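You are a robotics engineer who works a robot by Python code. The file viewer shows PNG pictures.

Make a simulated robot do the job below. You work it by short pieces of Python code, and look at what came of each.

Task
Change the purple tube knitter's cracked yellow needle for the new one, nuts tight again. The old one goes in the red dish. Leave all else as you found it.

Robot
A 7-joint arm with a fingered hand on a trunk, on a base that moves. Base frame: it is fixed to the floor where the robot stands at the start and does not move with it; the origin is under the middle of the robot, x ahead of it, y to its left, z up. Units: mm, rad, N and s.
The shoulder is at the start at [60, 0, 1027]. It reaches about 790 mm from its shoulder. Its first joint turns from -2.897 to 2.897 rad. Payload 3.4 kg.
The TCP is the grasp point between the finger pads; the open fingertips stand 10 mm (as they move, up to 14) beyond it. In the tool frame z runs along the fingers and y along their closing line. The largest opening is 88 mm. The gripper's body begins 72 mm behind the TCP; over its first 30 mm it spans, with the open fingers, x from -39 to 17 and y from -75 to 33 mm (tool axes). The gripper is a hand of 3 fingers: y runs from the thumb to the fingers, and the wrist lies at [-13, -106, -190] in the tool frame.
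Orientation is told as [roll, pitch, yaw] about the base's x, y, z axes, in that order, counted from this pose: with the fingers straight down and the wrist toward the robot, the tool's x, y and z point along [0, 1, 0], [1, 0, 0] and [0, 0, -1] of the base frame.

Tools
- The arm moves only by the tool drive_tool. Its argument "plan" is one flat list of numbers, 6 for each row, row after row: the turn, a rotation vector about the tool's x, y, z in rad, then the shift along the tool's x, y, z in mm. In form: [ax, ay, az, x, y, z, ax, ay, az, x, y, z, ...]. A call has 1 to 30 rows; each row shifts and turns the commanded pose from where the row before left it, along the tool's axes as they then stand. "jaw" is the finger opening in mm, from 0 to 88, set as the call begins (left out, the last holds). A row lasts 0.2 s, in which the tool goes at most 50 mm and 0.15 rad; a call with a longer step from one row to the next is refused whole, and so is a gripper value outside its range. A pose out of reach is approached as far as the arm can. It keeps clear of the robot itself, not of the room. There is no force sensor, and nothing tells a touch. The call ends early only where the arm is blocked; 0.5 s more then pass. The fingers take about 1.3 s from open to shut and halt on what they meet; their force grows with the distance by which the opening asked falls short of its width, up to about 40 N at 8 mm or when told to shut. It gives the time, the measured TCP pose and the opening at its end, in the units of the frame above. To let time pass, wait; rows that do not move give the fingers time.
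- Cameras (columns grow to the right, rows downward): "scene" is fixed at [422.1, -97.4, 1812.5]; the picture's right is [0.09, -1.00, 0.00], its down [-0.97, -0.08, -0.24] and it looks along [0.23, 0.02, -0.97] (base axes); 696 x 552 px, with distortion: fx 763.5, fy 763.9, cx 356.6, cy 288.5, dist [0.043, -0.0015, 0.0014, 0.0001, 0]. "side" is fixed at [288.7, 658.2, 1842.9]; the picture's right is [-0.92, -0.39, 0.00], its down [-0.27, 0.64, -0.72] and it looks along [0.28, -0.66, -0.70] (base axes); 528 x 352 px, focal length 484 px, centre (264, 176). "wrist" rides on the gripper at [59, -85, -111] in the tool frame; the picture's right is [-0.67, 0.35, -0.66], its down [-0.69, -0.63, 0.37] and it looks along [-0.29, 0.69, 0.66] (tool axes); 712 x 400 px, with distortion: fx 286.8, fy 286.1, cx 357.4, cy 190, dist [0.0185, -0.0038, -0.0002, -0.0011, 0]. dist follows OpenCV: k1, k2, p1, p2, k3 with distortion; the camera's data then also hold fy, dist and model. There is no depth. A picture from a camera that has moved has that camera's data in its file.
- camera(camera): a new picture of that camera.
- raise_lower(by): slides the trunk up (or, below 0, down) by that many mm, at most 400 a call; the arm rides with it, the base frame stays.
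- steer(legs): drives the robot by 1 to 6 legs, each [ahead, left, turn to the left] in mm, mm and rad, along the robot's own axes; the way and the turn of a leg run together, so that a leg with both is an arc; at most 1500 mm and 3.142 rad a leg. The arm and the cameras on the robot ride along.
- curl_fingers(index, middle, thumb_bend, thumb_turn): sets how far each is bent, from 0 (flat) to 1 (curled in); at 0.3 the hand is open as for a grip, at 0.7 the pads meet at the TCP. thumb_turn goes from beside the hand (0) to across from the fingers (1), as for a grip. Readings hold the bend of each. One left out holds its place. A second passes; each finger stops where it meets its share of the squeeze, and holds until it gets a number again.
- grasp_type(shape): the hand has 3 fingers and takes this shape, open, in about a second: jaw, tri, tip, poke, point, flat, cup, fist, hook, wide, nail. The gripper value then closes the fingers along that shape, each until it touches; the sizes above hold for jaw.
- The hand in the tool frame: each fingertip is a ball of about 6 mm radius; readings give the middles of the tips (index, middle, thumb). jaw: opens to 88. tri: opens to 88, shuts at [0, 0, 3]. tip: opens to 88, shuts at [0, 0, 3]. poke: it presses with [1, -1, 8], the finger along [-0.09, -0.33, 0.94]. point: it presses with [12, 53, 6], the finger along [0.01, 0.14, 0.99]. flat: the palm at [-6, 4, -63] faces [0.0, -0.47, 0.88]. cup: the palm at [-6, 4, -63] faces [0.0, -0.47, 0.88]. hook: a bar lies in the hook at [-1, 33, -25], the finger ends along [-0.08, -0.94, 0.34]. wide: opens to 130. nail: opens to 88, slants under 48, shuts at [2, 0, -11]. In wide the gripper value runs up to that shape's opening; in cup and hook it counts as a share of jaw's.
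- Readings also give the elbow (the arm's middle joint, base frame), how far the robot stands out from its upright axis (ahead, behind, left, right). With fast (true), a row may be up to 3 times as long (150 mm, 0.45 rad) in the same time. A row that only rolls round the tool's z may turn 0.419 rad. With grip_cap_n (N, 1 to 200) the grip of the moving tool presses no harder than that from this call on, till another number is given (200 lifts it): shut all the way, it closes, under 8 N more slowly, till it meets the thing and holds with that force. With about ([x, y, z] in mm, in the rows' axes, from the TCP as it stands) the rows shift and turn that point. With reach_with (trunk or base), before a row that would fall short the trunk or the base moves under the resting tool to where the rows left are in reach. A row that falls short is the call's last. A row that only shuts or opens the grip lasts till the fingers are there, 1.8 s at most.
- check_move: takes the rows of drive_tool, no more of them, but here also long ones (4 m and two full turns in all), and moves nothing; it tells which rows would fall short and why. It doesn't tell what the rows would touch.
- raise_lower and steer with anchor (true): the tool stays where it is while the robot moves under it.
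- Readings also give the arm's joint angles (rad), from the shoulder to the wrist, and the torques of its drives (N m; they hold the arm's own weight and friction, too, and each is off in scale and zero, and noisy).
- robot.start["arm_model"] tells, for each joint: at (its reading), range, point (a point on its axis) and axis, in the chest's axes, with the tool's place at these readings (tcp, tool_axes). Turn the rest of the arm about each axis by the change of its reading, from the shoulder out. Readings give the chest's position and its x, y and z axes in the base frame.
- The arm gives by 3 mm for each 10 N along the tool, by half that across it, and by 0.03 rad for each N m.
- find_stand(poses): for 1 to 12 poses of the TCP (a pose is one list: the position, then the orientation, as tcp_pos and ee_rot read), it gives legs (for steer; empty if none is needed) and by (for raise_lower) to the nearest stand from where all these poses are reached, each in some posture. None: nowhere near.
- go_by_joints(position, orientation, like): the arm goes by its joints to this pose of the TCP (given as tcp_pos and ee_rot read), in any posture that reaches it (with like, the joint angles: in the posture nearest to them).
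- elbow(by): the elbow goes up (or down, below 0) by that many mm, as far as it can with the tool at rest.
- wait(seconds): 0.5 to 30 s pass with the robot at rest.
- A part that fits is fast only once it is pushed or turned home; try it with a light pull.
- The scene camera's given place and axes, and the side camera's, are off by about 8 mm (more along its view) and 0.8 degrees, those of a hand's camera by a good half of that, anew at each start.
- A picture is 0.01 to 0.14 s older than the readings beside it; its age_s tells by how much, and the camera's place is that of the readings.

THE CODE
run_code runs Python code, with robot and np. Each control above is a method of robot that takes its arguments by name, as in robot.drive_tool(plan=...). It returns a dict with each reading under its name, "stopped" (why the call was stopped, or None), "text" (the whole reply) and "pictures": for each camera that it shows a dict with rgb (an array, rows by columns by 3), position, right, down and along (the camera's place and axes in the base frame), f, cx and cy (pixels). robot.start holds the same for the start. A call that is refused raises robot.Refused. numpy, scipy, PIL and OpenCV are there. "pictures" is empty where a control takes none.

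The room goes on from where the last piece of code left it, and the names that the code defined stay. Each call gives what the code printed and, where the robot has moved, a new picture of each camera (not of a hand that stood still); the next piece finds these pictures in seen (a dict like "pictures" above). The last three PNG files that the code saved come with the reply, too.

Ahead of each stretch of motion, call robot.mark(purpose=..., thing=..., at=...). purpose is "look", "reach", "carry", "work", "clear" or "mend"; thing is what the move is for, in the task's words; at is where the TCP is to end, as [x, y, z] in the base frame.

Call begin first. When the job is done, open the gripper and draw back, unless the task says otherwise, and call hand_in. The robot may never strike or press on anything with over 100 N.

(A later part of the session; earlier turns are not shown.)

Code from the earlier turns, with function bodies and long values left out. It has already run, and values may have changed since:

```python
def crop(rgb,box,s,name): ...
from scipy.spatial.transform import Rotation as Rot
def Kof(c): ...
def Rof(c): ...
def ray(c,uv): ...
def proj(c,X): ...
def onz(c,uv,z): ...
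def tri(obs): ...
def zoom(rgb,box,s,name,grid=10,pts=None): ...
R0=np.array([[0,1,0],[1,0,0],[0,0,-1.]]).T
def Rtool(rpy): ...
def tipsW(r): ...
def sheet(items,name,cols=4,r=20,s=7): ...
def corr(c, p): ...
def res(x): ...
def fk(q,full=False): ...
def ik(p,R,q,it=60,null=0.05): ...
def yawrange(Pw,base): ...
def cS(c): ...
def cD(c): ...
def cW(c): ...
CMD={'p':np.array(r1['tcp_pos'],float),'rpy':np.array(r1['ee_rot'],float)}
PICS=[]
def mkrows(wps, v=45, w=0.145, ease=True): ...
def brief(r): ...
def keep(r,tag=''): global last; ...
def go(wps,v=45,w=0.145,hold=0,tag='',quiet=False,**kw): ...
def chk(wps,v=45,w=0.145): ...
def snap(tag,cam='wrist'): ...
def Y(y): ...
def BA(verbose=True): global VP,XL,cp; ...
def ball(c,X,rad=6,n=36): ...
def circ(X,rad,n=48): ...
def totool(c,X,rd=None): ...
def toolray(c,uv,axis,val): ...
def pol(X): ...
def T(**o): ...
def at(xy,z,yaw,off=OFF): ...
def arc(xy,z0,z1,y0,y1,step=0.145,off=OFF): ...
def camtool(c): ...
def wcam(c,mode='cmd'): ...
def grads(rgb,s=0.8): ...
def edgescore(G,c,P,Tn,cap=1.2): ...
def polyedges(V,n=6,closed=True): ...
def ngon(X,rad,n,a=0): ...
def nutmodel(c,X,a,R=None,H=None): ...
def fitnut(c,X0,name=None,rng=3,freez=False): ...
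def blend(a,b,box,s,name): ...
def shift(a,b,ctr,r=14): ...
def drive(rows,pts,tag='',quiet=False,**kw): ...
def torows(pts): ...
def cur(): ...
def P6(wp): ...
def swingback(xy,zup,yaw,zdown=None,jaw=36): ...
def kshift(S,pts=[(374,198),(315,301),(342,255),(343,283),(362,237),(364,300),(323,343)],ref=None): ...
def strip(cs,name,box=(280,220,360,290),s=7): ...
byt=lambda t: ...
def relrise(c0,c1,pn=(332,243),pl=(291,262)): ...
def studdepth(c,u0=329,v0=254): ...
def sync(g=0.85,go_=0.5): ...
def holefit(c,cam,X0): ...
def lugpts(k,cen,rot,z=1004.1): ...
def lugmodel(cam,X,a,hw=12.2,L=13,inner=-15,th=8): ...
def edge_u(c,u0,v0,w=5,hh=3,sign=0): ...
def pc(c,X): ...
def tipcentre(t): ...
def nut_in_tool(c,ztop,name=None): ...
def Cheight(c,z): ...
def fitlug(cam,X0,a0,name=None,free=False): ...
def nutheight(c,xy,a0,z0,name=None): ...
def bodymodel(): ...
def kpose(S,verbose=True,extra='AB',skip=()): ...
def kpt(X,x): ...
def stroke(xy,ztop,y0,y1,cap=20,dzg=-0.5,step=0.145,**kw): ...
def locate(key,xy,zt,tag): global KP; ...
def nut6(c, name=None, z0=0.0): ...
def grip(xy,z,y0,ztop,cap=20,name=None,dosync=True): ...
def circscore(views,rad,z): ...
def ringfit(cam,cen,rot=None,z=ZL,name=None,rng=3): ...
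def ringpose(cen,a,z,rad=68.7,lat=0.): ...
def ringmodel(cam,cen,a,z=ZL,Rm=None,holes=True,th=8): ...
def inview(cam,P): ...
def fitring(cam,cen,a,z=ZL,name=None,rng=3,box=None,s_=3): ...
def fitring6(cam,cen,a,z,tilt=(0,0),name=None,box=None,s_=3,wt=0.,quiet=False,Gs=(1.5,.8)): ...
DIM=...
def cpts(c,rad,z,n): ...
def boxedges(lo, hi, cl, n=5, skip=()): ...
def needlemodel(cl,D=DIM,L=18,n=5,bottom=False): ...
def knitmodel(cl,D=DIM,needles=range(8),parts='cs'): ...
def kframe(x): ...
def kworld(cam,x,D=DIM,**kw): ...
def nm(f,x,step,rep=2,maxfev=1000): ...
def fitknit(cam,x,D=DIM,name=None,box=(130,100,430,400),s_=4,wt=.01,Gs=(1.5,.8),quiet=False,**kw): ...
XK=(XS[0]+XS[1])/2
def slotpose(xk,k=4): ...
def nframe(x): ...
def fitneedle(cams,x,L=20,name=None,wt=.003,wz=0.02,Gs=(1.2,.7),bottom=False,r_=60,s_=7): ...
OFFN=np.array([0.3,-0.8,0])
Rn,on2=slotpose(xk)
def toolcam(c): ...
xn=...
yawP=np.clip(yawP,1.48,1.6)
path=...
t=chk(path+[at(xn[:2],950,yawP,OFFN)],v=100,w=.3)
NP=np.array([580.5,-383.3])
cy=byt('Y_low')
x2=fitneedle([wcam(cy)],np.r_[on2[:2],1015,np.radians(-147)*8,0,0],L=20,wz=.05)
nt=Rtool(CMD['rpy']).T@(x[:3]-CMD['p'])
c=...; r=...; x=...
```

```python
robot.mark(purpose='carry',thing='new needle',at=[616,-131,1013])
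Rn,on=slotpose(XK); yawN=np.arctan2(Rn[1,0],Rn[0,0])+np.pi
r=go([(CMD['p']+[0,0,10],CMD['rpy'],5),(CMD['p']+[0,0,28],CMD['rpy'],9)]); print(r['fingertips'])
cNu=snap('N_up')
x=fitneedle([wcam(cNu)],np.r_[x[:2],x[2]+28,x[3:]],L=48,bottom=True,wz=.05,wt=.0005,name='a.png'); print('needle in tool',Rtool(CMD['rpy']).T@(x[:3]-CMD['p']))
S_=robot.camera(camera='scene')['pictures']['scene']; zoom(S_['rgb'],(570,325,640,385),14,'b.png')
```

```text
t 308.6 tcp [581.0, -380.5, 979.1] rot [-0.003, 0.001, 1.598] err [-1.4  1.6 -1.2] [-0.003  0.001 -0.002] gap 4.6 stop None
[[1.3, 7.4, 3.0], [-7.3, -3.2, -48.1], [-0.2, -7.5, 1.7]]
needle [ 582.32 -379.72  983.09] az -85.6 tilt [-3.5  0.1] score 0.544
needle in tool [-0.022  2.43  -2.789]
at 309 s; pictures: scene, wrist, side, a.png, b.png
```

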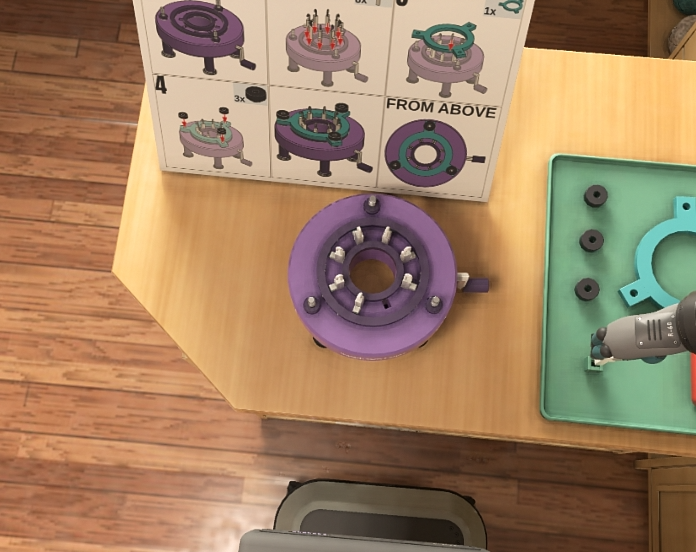

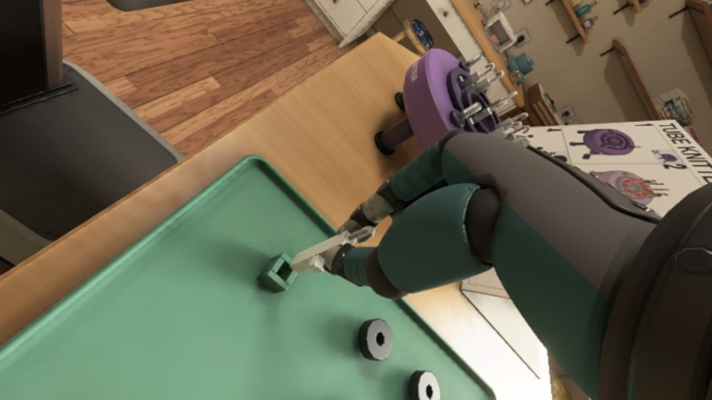

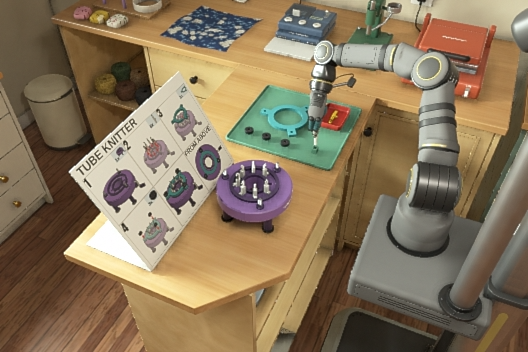

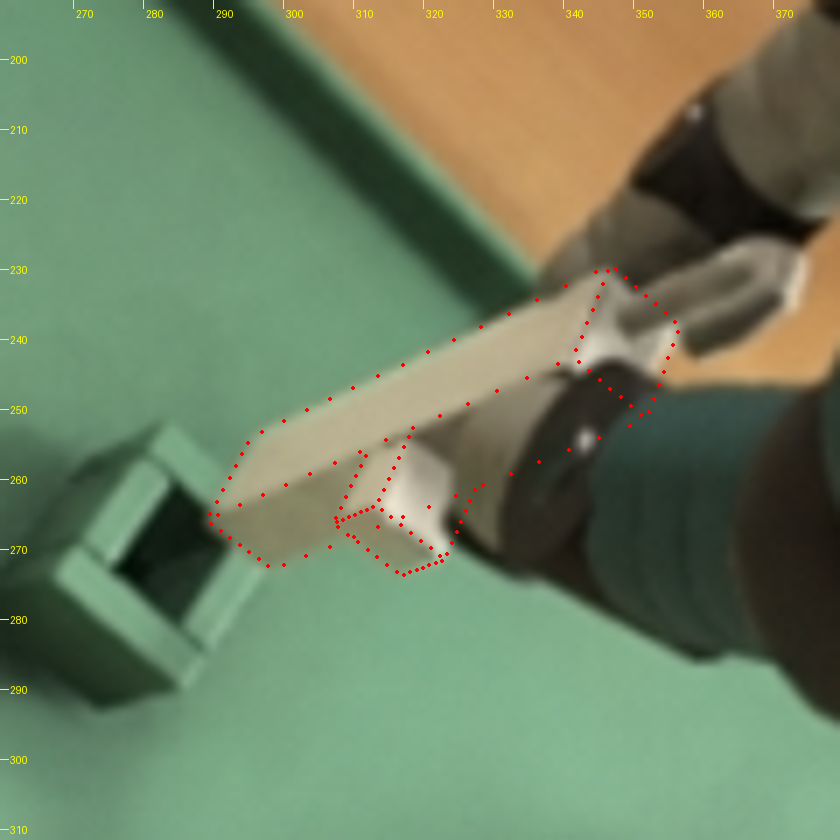

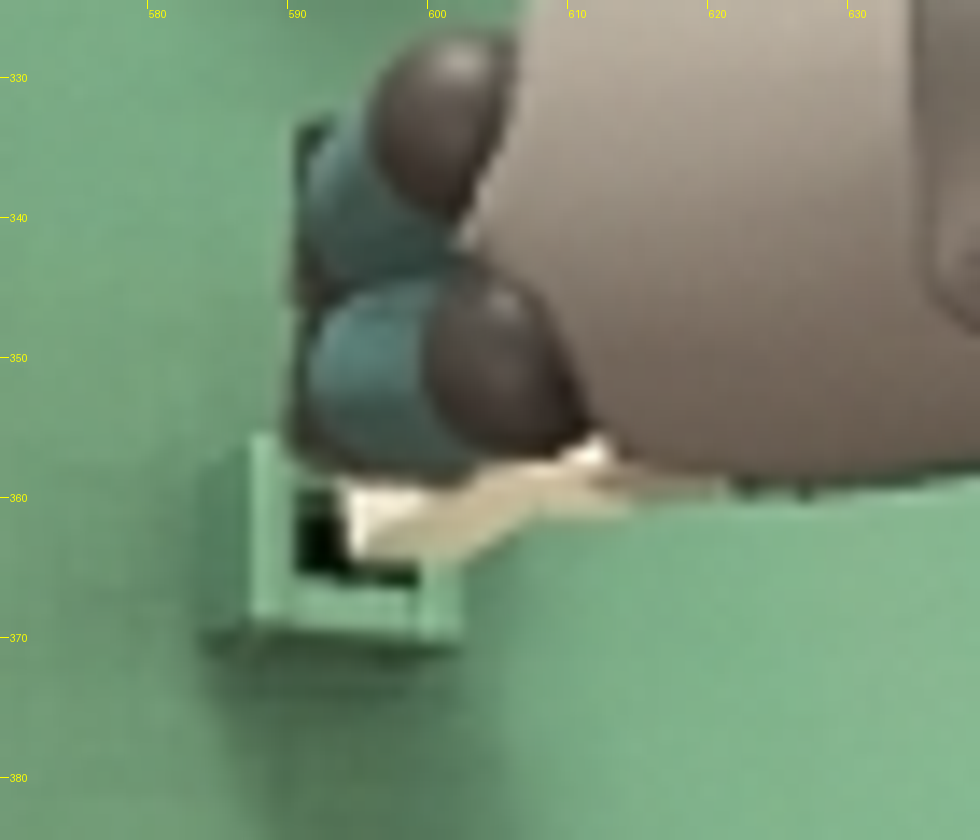

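```python
LN=48.3
def rpy_of(R): return Rot.from_matrix(R@R0.T).as_euler('xyz')
def inhand(x,p,rpy):
    Rn,o=nframe(x); Rh=Rtool(rpy); return Rh.T@Rn,Rh.T@(o-p)
def handfor(Rn,foot,IH):
    Rh=Rn@IH[0].T; ft=IH[1]+IH[0]@[0,0,-LN]; return (foot-Rh@ft,rpy_of(Rh))
xin=x.copy(); xin[4]=np.radians(-3.2)*25; xin[5]=np.radians(-.2)*25
IH=inhand(xin,CMD['p'],CMD['rpy']); print(IH, IH[1]+IH[0]@[0,0,-LN])
Rs,os_=slotpose(XK); ZF=990.+XK[2]
def slotfoot(z,dr=0,dt=0): return np.r_[(os_+Rs@[dr,dt,0])[:2],z]
h1=handfor(Rs,slotfoot(1040,1),IH); h2=handfor(Rs,slotfoot(1003,1),IH); print(h1,h2)
path=[([590,-350,1040],Y(1.35)),([603,-250,1090],[0,0,0.95]),(h1[0]+[0,-12,4],h1[1]),(h1[0]+[0,0,-6],h1[1],15),(h2[0],h2[1],12)]
t=chk(path,v=100,w=.3); print(t)
if t.startswith('every'):
    r=go(path); c=snap('N_over'); print(r['fingertips'])
    cam=wcam(c); xk=fitknit(cam,XK,wt=.05,needles=[0,1,2,3])
    Rh=Rtool(CMD['rpy']); Rn=Rh@IH[0]; o=CMD['p']+Rh@IH[1]; print('shift in hand',shift(cNu['rgb'],c['rgb'],(312,260),14))
    x=fitneedle([cam],np.r_[o,np.arctan2(Rn[1,0],Rn[0,0])*8,0,0],L=LN,bottom=True,wz=.05,wt=.0005,name='a.png')
    D_=robot.camera(camera='side')['pictures']['side']; zoom(D_['rgb'],(245,150,295,200),20,'b.png')
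```

```text
(array([[-0.047, -0.999,  0.002],
       [-0.997,  0.047,  0.056],
       [-0.056,  0.001, -0.998]]), array([-0.022,  2.43 , -2.789])) [-0.111 -0.27  45.435]
(array([ 612.842, -132.724, 1085.379]), array([ 0.002, -0.056,  0.431])) (array([ 612.842, -132.724, 1048.379]), array([ 0.002, -0.056,  0.431]))
every row is in reach
fingertips at the last pose, as now bent (base frame): [[620.0, -129.0, 1045.0], [611.0, -142.0, 1096.0], [606.0, -137.0, 1045.0]]
t 311.8 tcp [612.6, -130.8, 1048.2] rot [0.002, -0.056, 0.434] err [-0.2  1.9 -0.2] [ 0.    -0.     0.003] gap 4.6 stop None
[[1.3, 7.4, 3.0], [-7.3, -3.2, -48.1], [-0.2, -7.5, 1.7]]
knit [ 652.81 -114.75    0.11] ang 4.62 tilt [0.03 0.01] score 0.796
shift in hand (array([0.38, 0.56], dtype=float32), 0.691)
needle [ 615.22 -131.75 1051.27] az -149.5 tilt [0.2 0.9] score 0.66
at 312 s; pictures: scene, wrist, side, a.png, b.png
```

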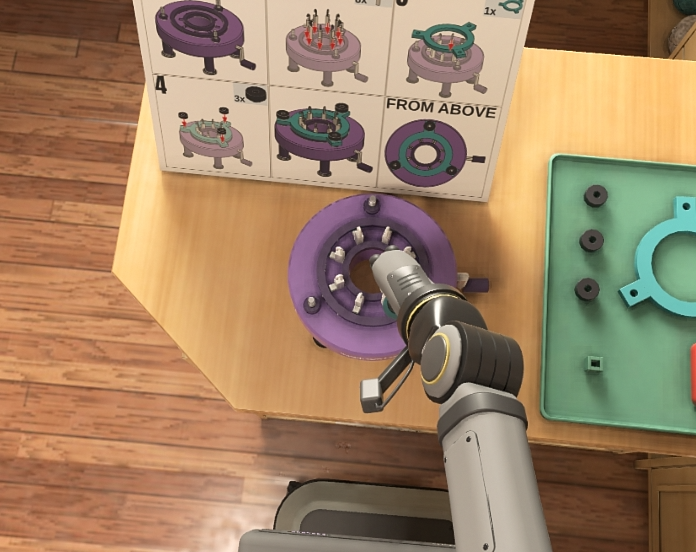

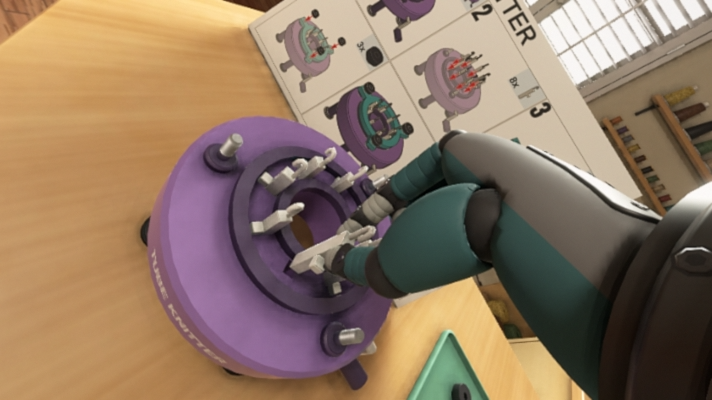

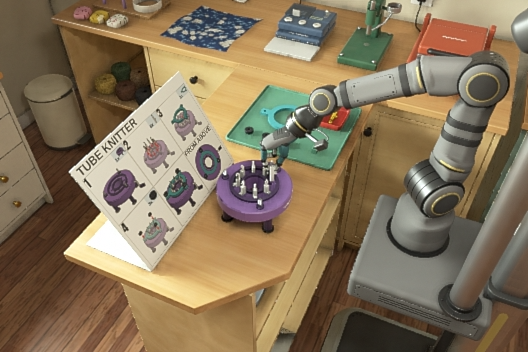

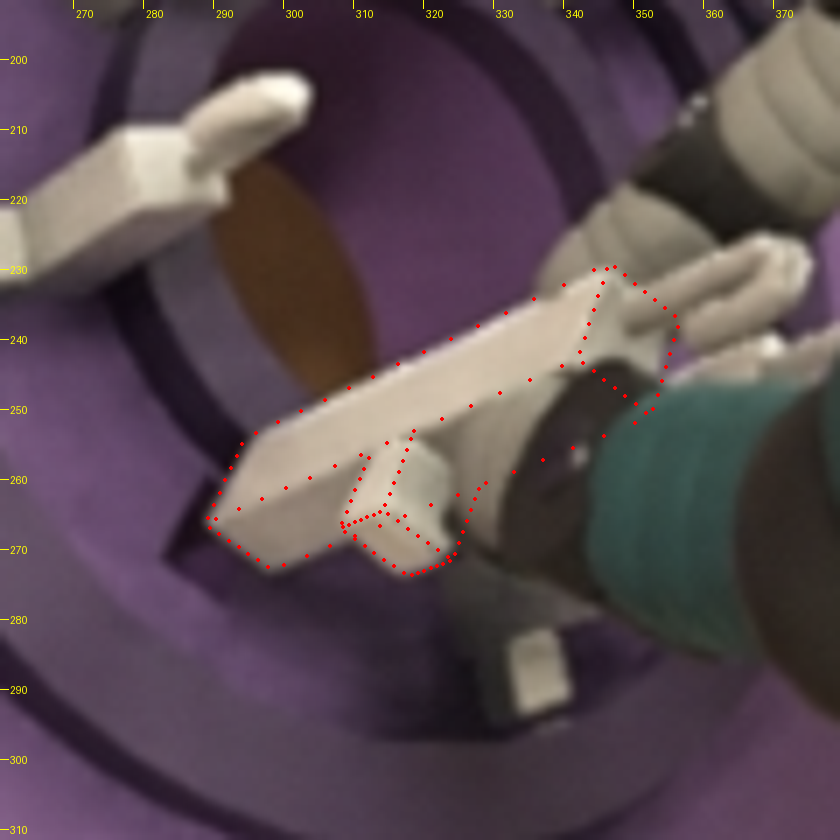

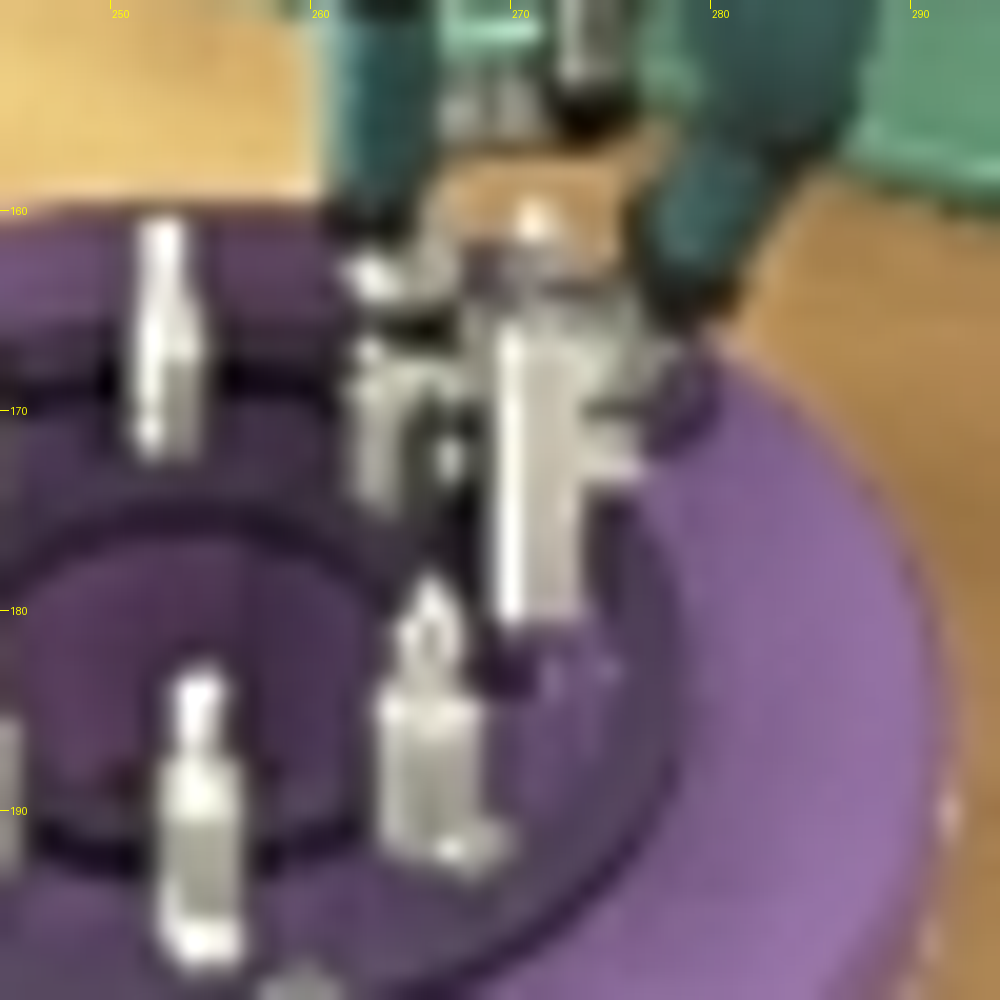

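```python
def footerr(c,name=None):
    cam=wcam(c); xk=fitknit(cam,XKc,wt=.05,needles=[0,1,2,3],quiet=True); Rs,os_=slotpose(xk)
    Rh=Rtool(CMD['rpy']); Rn=Rh@IH[0]; o=CMD['p']+Rh@IH[1]
    x=fitneedle([cam],np.r_[o,np.arctan2(Rn[1,0],Rn[0,0])*8,0,0],L=LN,bottom=True,wz=.1,wt=.001)
    Rn,o=nframe(x); ft=o+Rn@[0,0,-LN]; e=Rs.T@(ft-os_); h=ft[2]-(990+xk[2])
    print('knit',xk[:3].round(2),'foot radial,tangential',e[:2].round(2),'height',round(h,1),'twist',round(np.degrees(x[3]/8-np.arctan2(Rs[1,0],Rs[0,0])),1))
    if name:
        sl=np.r_[os_[:2],990+xk[2]]+np.array([[4.7,4,0],[4.7,-4,0],[-4.7,-4,0],[-4.7,4,0]])@Rs.T
        zoom(c['rgb'],(270,235,335,290),17,name,grid=5,pts=proj(cam,polyedges(sl,8)[0]))
    return xk,Rs,os_,e,h,x
XKc=xk.copy(); xk,Rs,os_,e,h,x=footerr(c,'a.png')
xin=x.copy(); xin[3]=np.radians(-150.6)*8; xin[4:]*=0.5
IH=inhand(xin,CMD['p'],CMD['rpy']); ZF=990+xk[2]
h1=handfor(Rs,slotfoot(ZF+10,.5),IH); h2=handfor(Rs,slotfoot(ZF+4,.5),IH); print(CMD,h1)
r=go([h1,(h2[0],h2[1],3)])
c=snap('N_near'); xk,Rs,os_,e,h,x=footerr(c,'b.png')
D_=robot.camera(camera='side')['pictures']['side']; zoom(D_['rgb'],(250,160,290,200),20,'c.png')
```

```text
needle [ 615.18 -131.7  1051.28] az -150.5 tilt [-0.4  0.5] score 0.661
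knit [ 652.81 -114.75    0.11] foot radial,tangential [ 1.95 -1.95] height 12.9 twist 2.4
{'p': array([ 612.842, -132.724, 1048.379]), 'rpy': array([ 0.002, -0.056,  0.431])} (array([ 614.622, -134.067, 1045.492]), array([ 0.004, -0.061,  0.391]))
t 312.7 tcp [614.5, -134.5, 1038.0] rot [0.002, -0.057, 0.394] err [-0.1 -0.4 -1.5] [-0.002  0.004  0.003] gap 4.6 stop None
needle [ 616.8  -133.12 1042.41] az -151.7 tilt [-0.1 -0. ] score 0.649
knit [ 653.26 -113.39    0.43] foot radial,tangential [1.68 0.94] height 3.7 twist 1.0
at 313 s; pictures: scene, wrist, side, a.png, b.png, c.png
```

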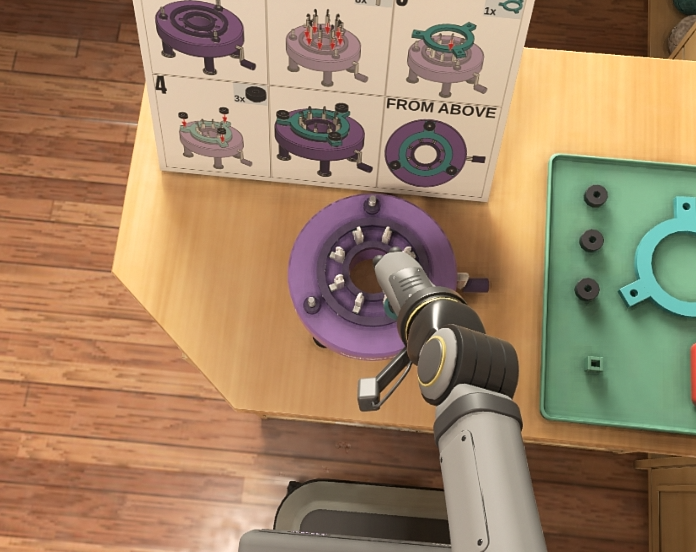

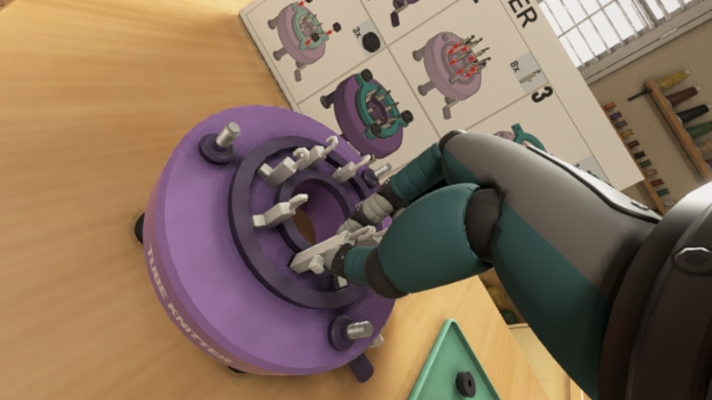

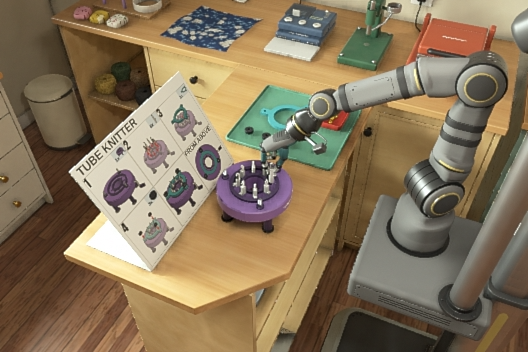

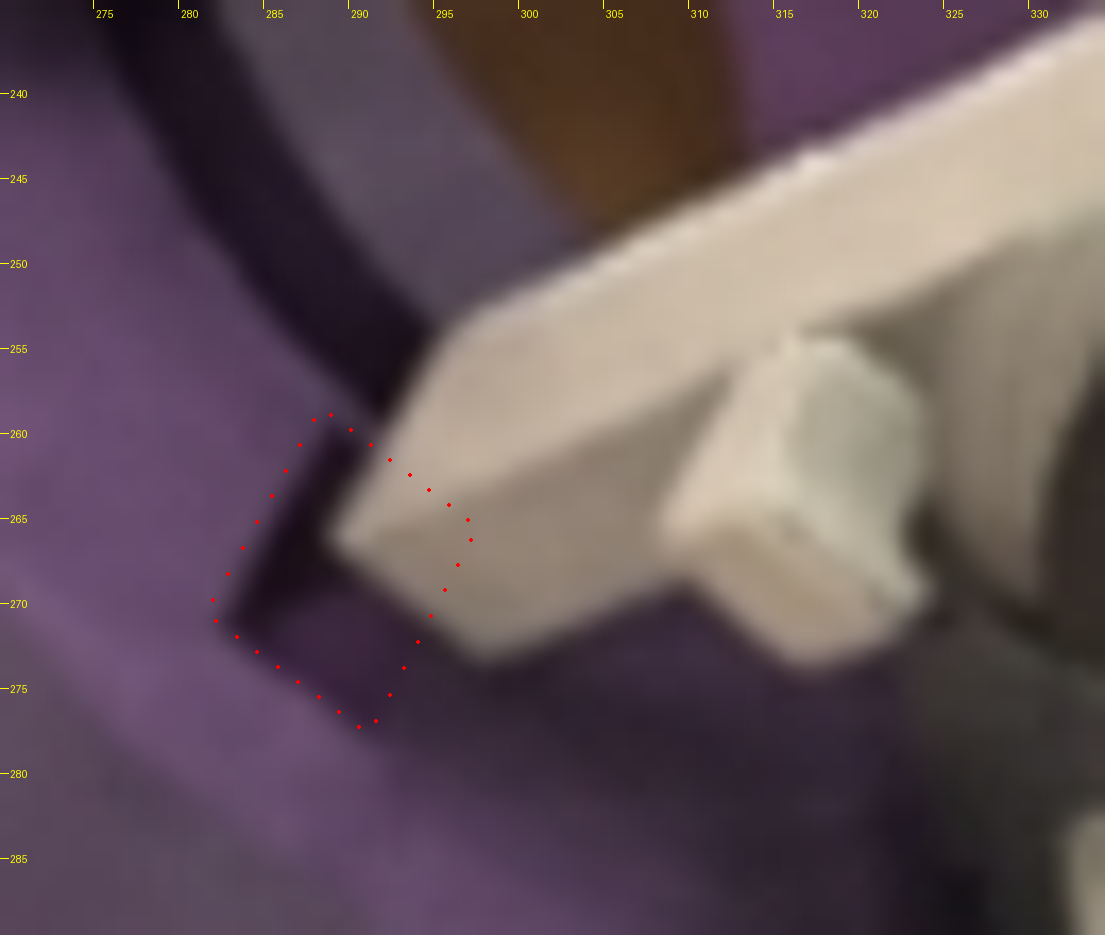

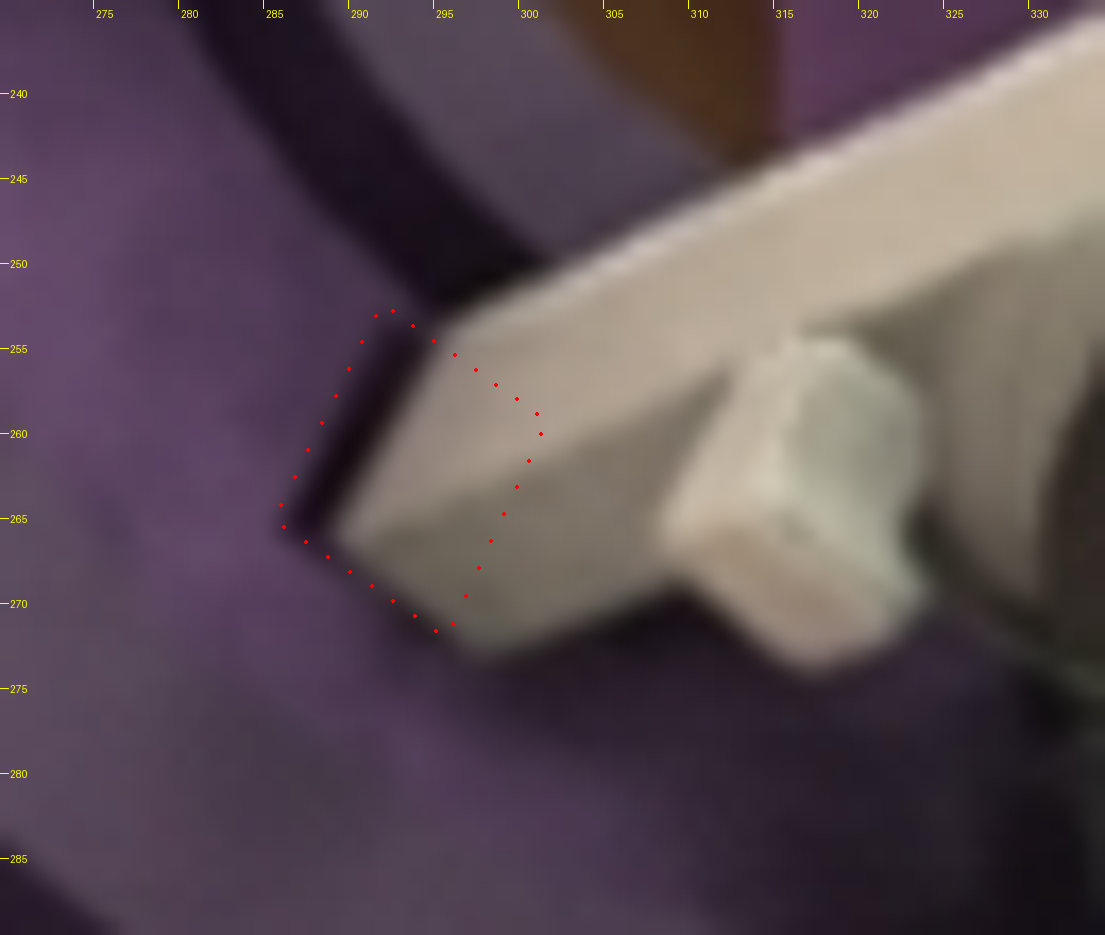

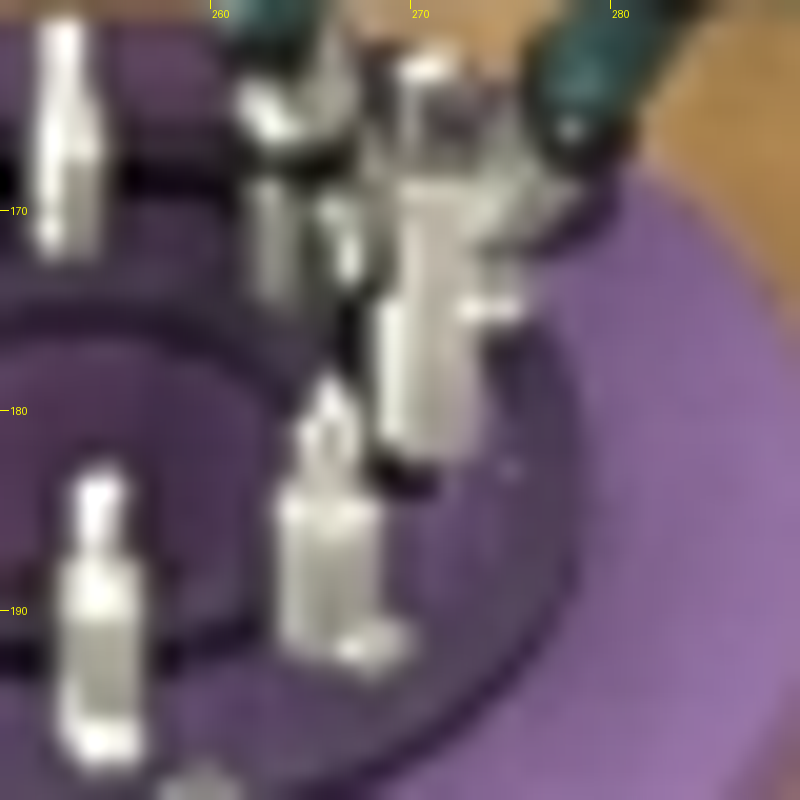

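```python
p=CMD['p']-Rs@[1.7,0.9,0]+[0,0,-1.2]
rp=CMD['rpy']+[0,0,-0.015]
go([(p,rp)],v=5,hold=1)
c=snap('N_al2'); xk,Rs,os_,e,h,xn=footerr(c,'a.png')
d=snap('D_al2','side'); s=snap('S_al2','scene')
uv=proj(d,np.array([os_]))[0]; print(uv)
u,v=uv.astype(int)
zoom(d['rgb'],(u-30,v-30,u+30,v+30),14,'b.png')
```

```text
t 313.5 tcp [617.0, -132.0, 1038.6] rot [0.001, -0.058, 0.373] err [1.3 0.5 0.3] [-0.003  0.003 -0.003] gap 4.6 stop None
needle [ 618.01 -131.58 1041.2 ] az -152.6 tilt [-0.1  0.2] score 0.647
knit [ 652.67 -113.38    0.4 ] foot radial,tangential [-0.44  0.17] height 2.5 twist 0.0
[267.362 175.647]
at 314 s; pictures: scene, wrist, side, a.png, b.png
```

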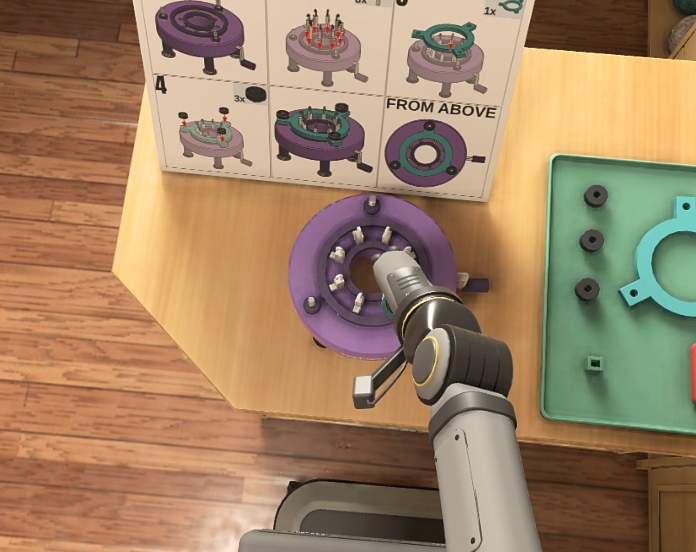

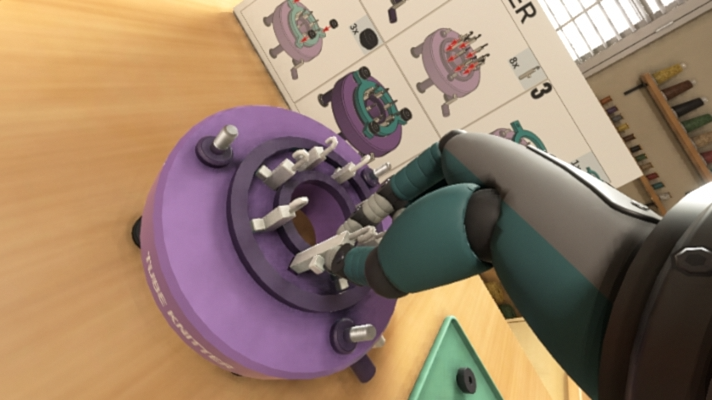

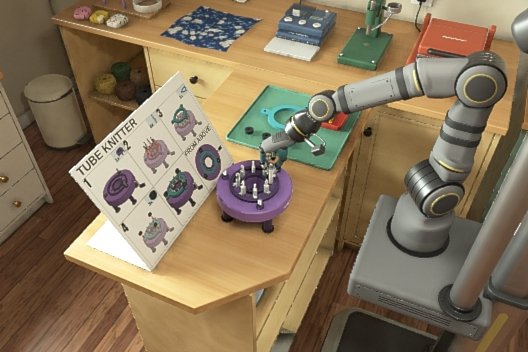

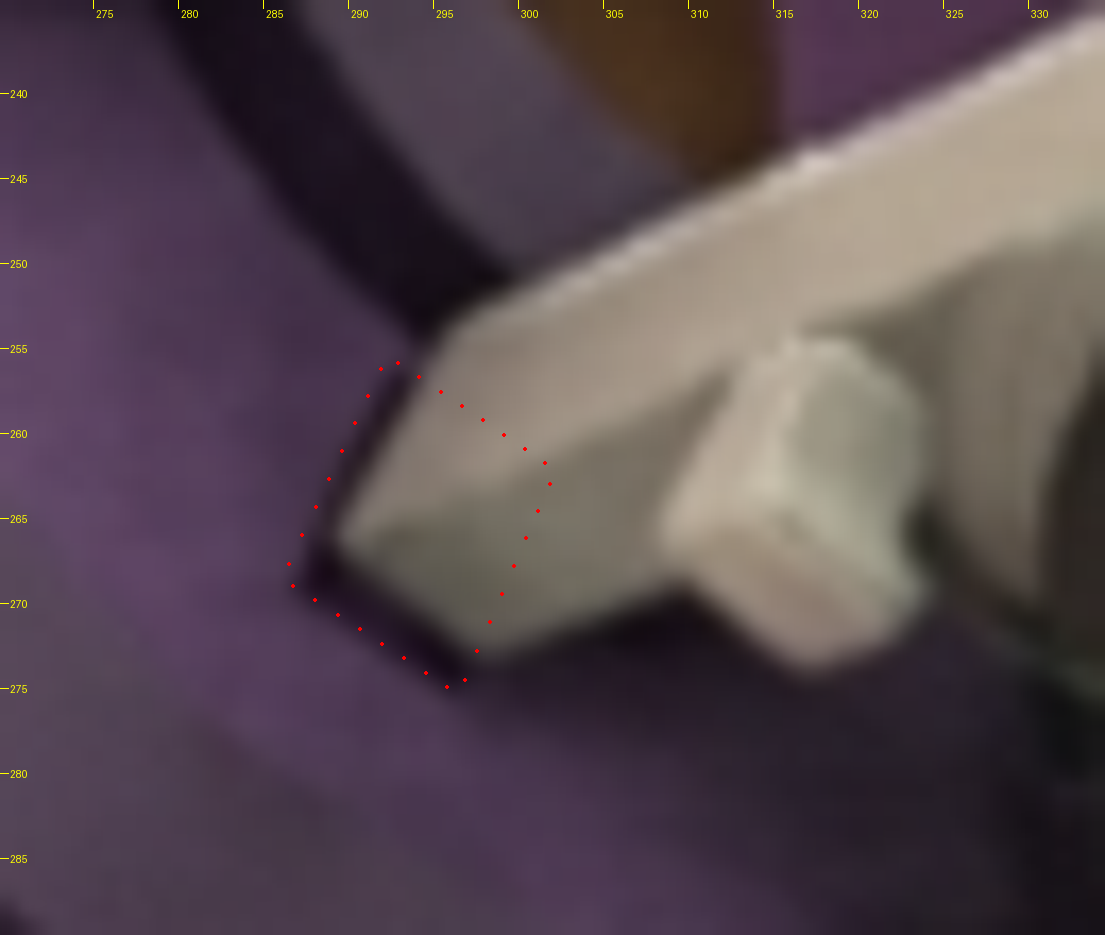

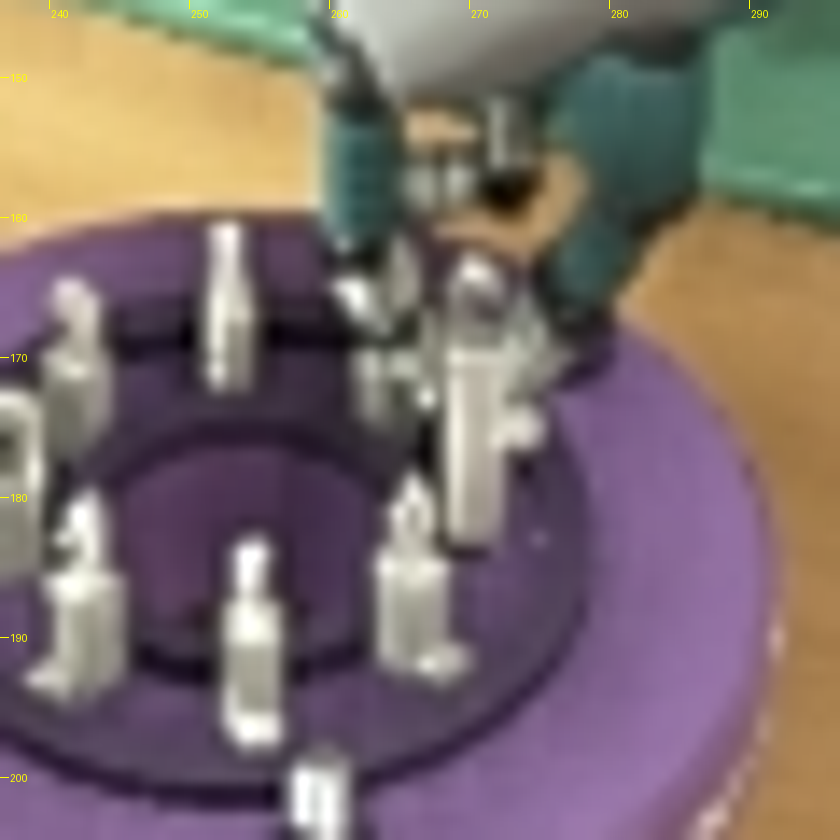

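```python
p=CMD['p']+Rs@[0.15,-0.05,0]+[0,0,-6]
go([(p,CMD['rpy'])],v=2.5,hold=1)
c=snap('N_in1')
cam=wcam(c); xk=fitknit(cam,XKc,wt=.05,needles=[0,1,2,3])
Rh=Rtool(CMD['rpy']); Rn=Rh@IH[0]; o=CMD['p']+Rh@IH[1]
print('pred',o.round(2))
x=fitneedle([cam],np.r_[o,np.arctan2(Rn[1,0],Rn[0,0])*8,0,0],L=40,wz=.05,wt=.001)
zoom(c['rgb'],(270,215,375,300),11,'a.png',grid=5)
zoom(byt('N_al2')['rgb'],(270,215,375,300),11,'b.png',grid=5)
```

```text
t 314.6 tcp [617.0, -131.8, 1033.6] rot [0.001, -0.058, 0.373] err [1.4 0.7 1.3] [-0.003  0.003 -0.003] gap 5.0 stop None
knit [ 652.69 -112.69   -1.04] ang 5.01 tilt [0.07 0.05] score 0.78
pred [ 617.95 -131.63 1035.21]
needle [ 617.98 -131.66 1035.22] az -150.0 tilt [1.5 4.3] score 0.604
at 315 s; pictures: scene, wrist, side, a.png, b.png
```

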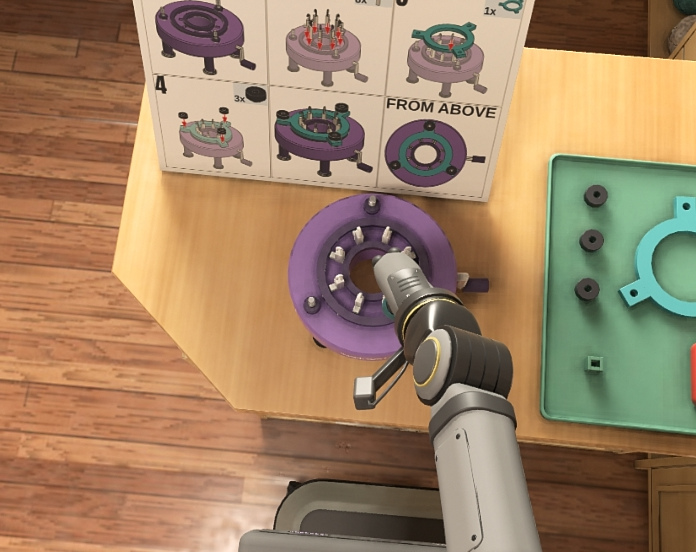

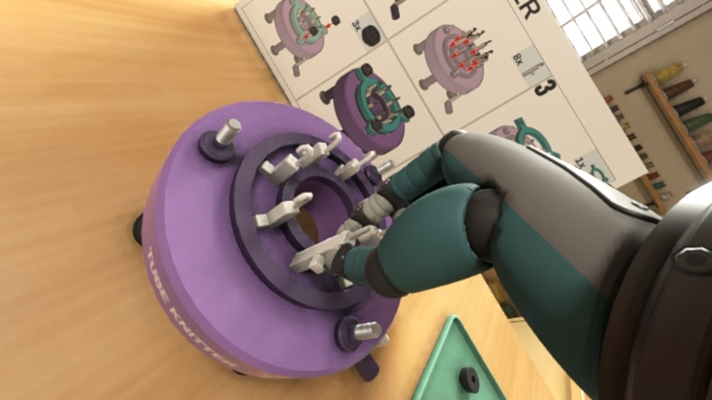

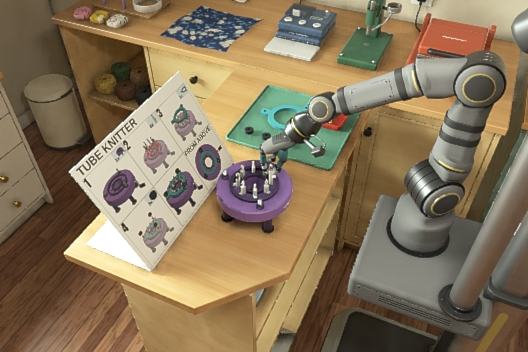

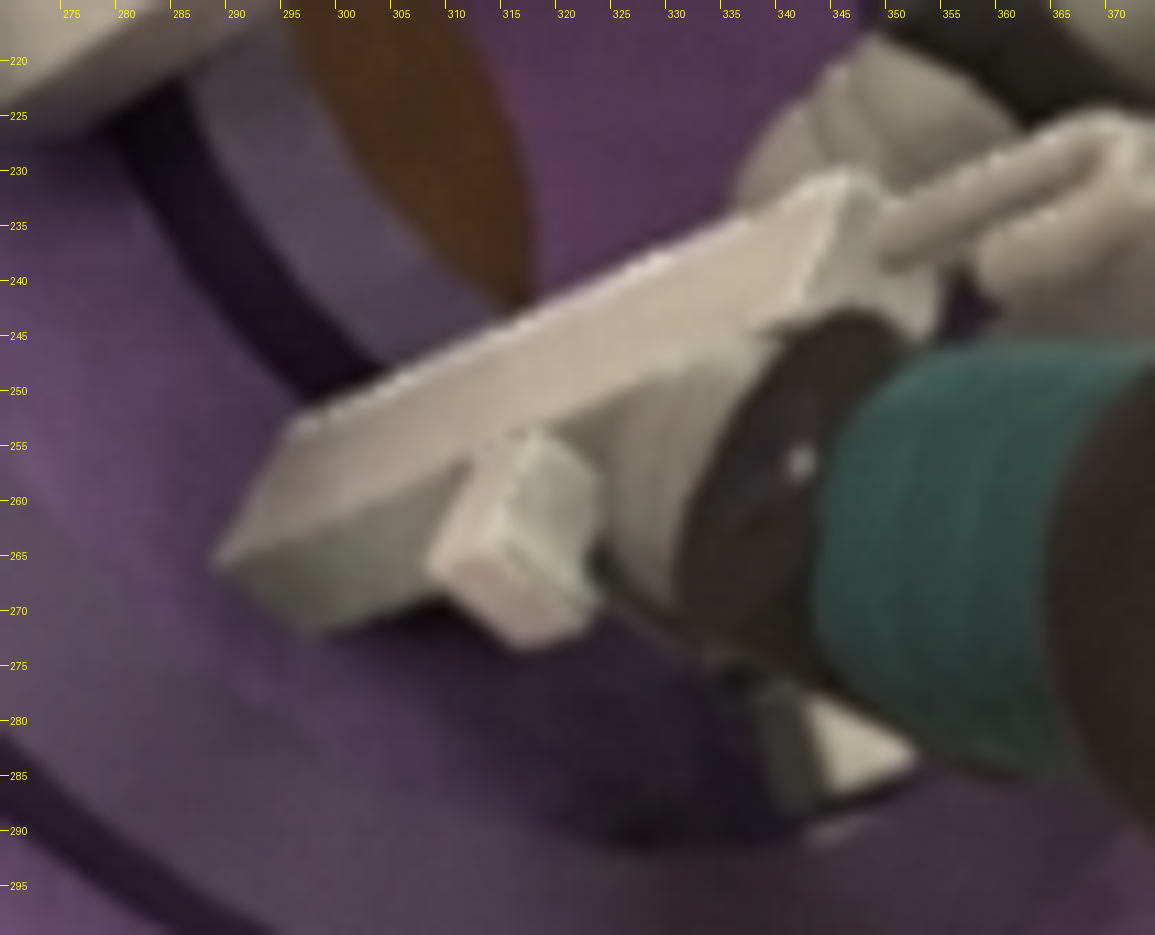

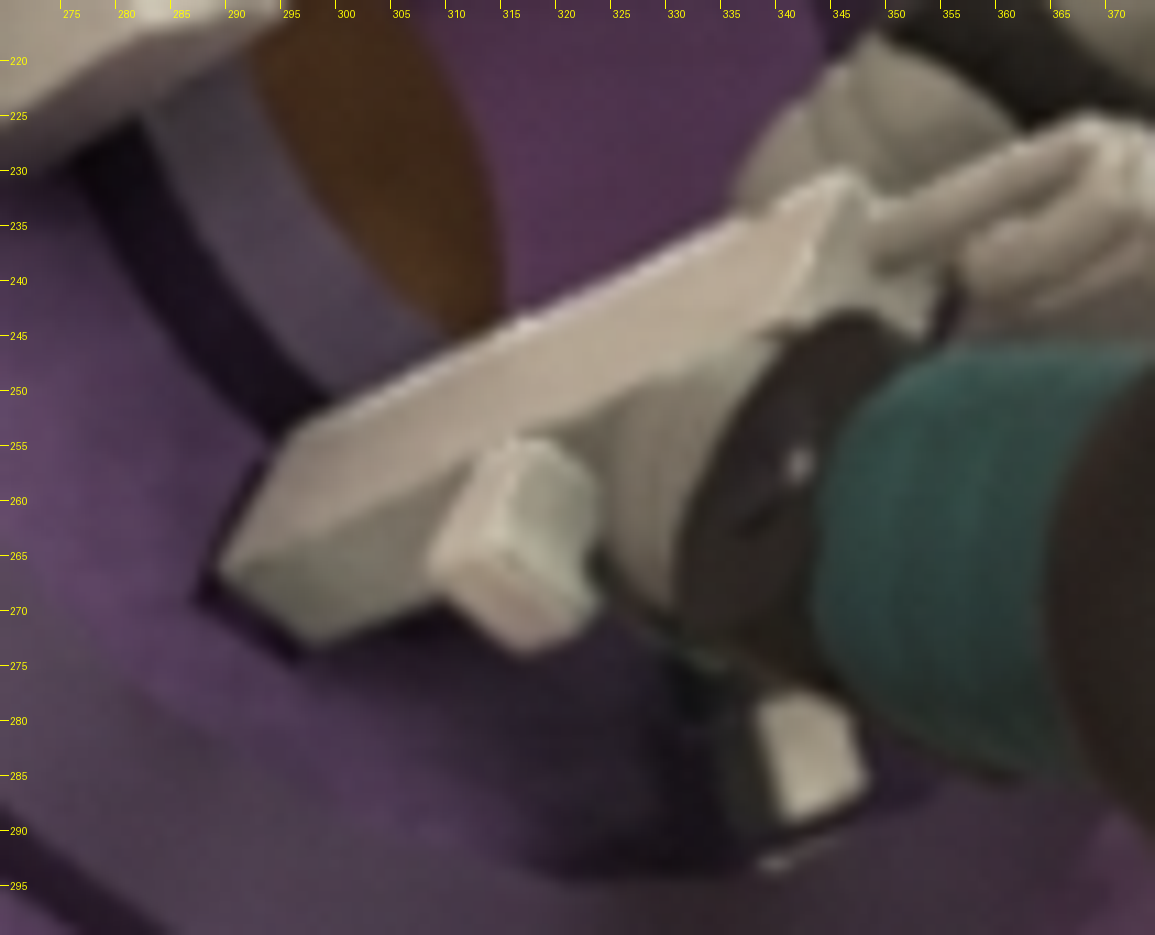

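```python
c=byt('N_in1')
xk,Rs,os_,e,h,xn=footerr(c,'a.png')
print(xk,os_)
for t in ['N_al2','N_in1']:
    r=byt(t)['read']; print(t,r['tcp_pos'],np.round(r['ee_rot'],4),[ (k,np.round(v,2)) for k,v in r.items() if 'torq' in k])
print([p['tag'] for p in PICS[-25:]])
print(DIM)
```

```text
needle [ 618.13 -131.77 1035.19] az -152.1 tilt [0.7 0.4] score 0.615
knit [ 652.69 -112.69   -1.04] foot radial,tangential [-0.28  0.3 ] height -2.1 twist 0.4
[ 652.688 -112.688   -1.045    6.116    0.091    0.065] [ 617.433 -131.072 1013.437]
N_al2 [617.0, -132.0, 1038.6] [ 0.001 -0.058  0.373] [('joint torques', array([ 0.3 , -2.46,  1.4 , -6.61,  0.06, -0.34,  0.04]))]
N_in1 [617.0, -131.8, 1033.6] [ 0.001 -0.058  0.373] [('joint torques', array([-0.43, -1.38,  0.86, -5.93,  0.11, -0.19, -0.05]))]
['R_up1', 'R_up2', 'R_up3', 'R_tray', 'R_down', 'R_parked', 'Y_high', 'Y_above', 'Y_low', 'Y_grip', 'Y_up1', 'Y_out', 'Y_dish', 'Y_laid', 'N_above', 'N_low', 'N_low2', 'N_grip', 'N_up', 'N_over', 'N_near', 'N_al2', 'D_al2', 'S_al2', 'N_in1']
{'ri': np.float64(26.72238112375002), 'ro': np.float64(34.46454812432886), 'zi': np.float64(997.4507800970537), 'r1': np.float64(53.505522764209346), 'r2': np.float64(62.47328013326582), 'zo': np.float64(997.0276592822643), 'rs': np.float64(3.551743292808532), 'zs': np.float64(1016.8950399994853), 'rb': np.float64(9.645099544525138), 'zb': np.float64(995.1269274234769), 'rn': np.float64(39.76338857450423), 'a': np.float64(4.410530129738259), 'b': np.float64(3.738790068356751), 'zt': np.float64(1014.4728813788026), 'bl': np.float64(6.839475700649871), 'bw': np.float64(3.5173594852804975), 'zbt': np.float64(995.1322196714509), 'bh': 5.5}
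at 315 s; pictures: a.png
```

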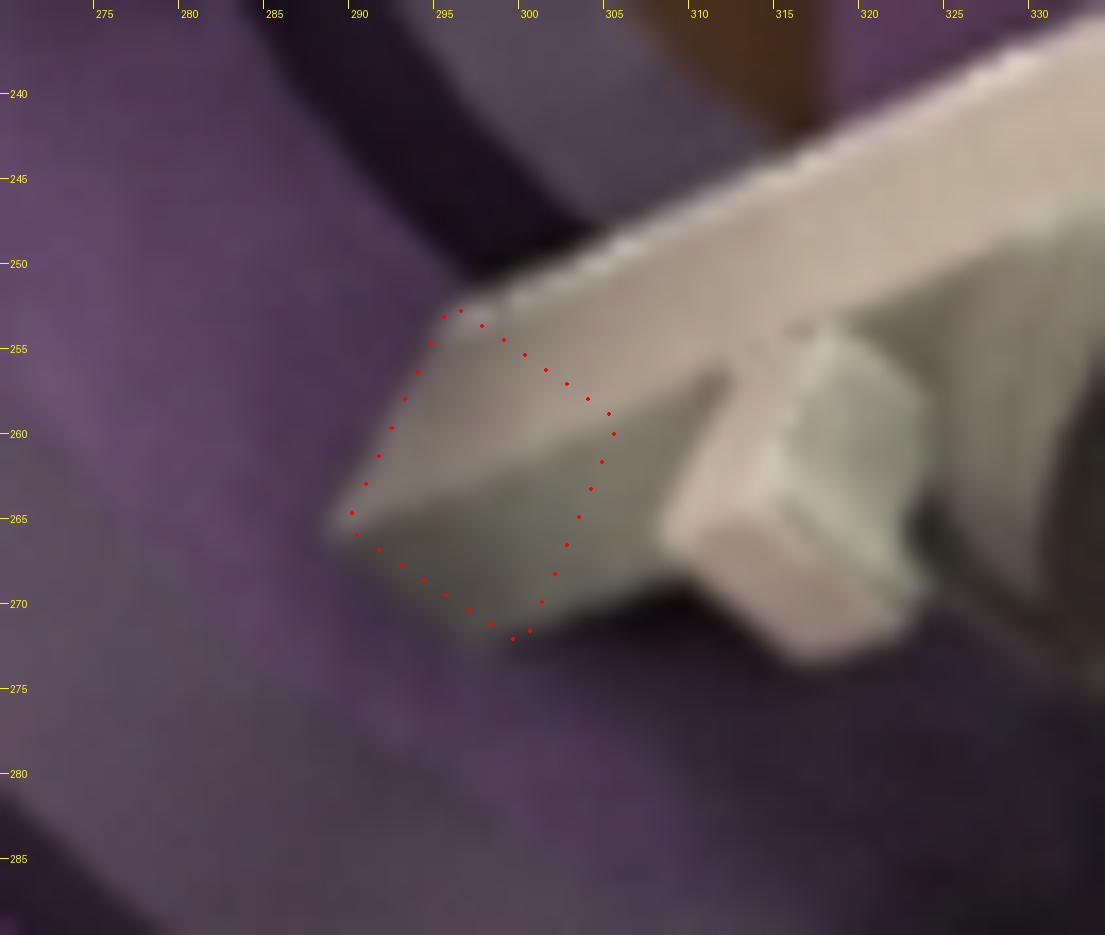

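```python
import cv2
from PIL import Image, ImageDraw
def rect(c,xk=None,zf=990,half=10,res=0.04,gain=2.2):
    cam=wcam(c)
    if xk is None: xk=fitknit(cam,XKc,wt=.05,needles=[0,1,2,3],quiet=True)
    R_,o_=slotpose(xk); g=np.arange(-half,half+1e-9,res); A,B=np.meshgrid(g,g)  # columns radial, rows tangential
    P=o_+np.c_[A.ravel(),B.ravel(),np.full(A.size,zf-DIM['zt'])]@R_.T
    uv=proj(cam,P).astype(np.float32)
    im=cv2.remap(c['rgb'],uv[:,0].reshape(A.shape),uv[:,1].reshape(A.shape),cv2.INTER_CUBIC)
    im=np.clip(im.astype(float)*gain,0,255).astype(np.uint8)
    I=Image.fromarray(im); d=ImageDraw.Draw(I)
    for t in range(-half,half+1):
        q=(t+half)/res; d.line([(q,0),(q,6)],fill='yellow'); d.line([(0,q),(6,q)],fill='yellow')
        if t%2==0: d.text((q+2,8),str(t),fill='yellow'); d.text((8,q),str(t),fill='yellow')
    a0,a1,b0,b1=[(v+half)/res for v in (-4.7,4.7,-4,4)]
    d.rectangle([a0,b0,a1,b1],outline='red')
    return np.array(I),xk
ims=[]
for t in ['N_over','N_near','N_al2','N_in1']:
    im,xk_=rect(byt(t)); ims.append(im); print(t,xk_.round(2))
Image.fromarray(np.vstack([np.hstack(ims[:2]),np.hstack(ims[2:])])).save('a.png')
```

```text
N_over [ 652.81 -114.75    0.11    5.64    0.05    0.02]
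N_near [ 653.26 -113.39    0.43    5.76    0.07   -0.01]
N_al2 [ 652.67 -113.38    0.4     6.02    0.01    0.09]
N_in1 [ 652.69 -112.69   -1.04    6.12    0.09    0.06]
at 315 s; pictures: a.png
```

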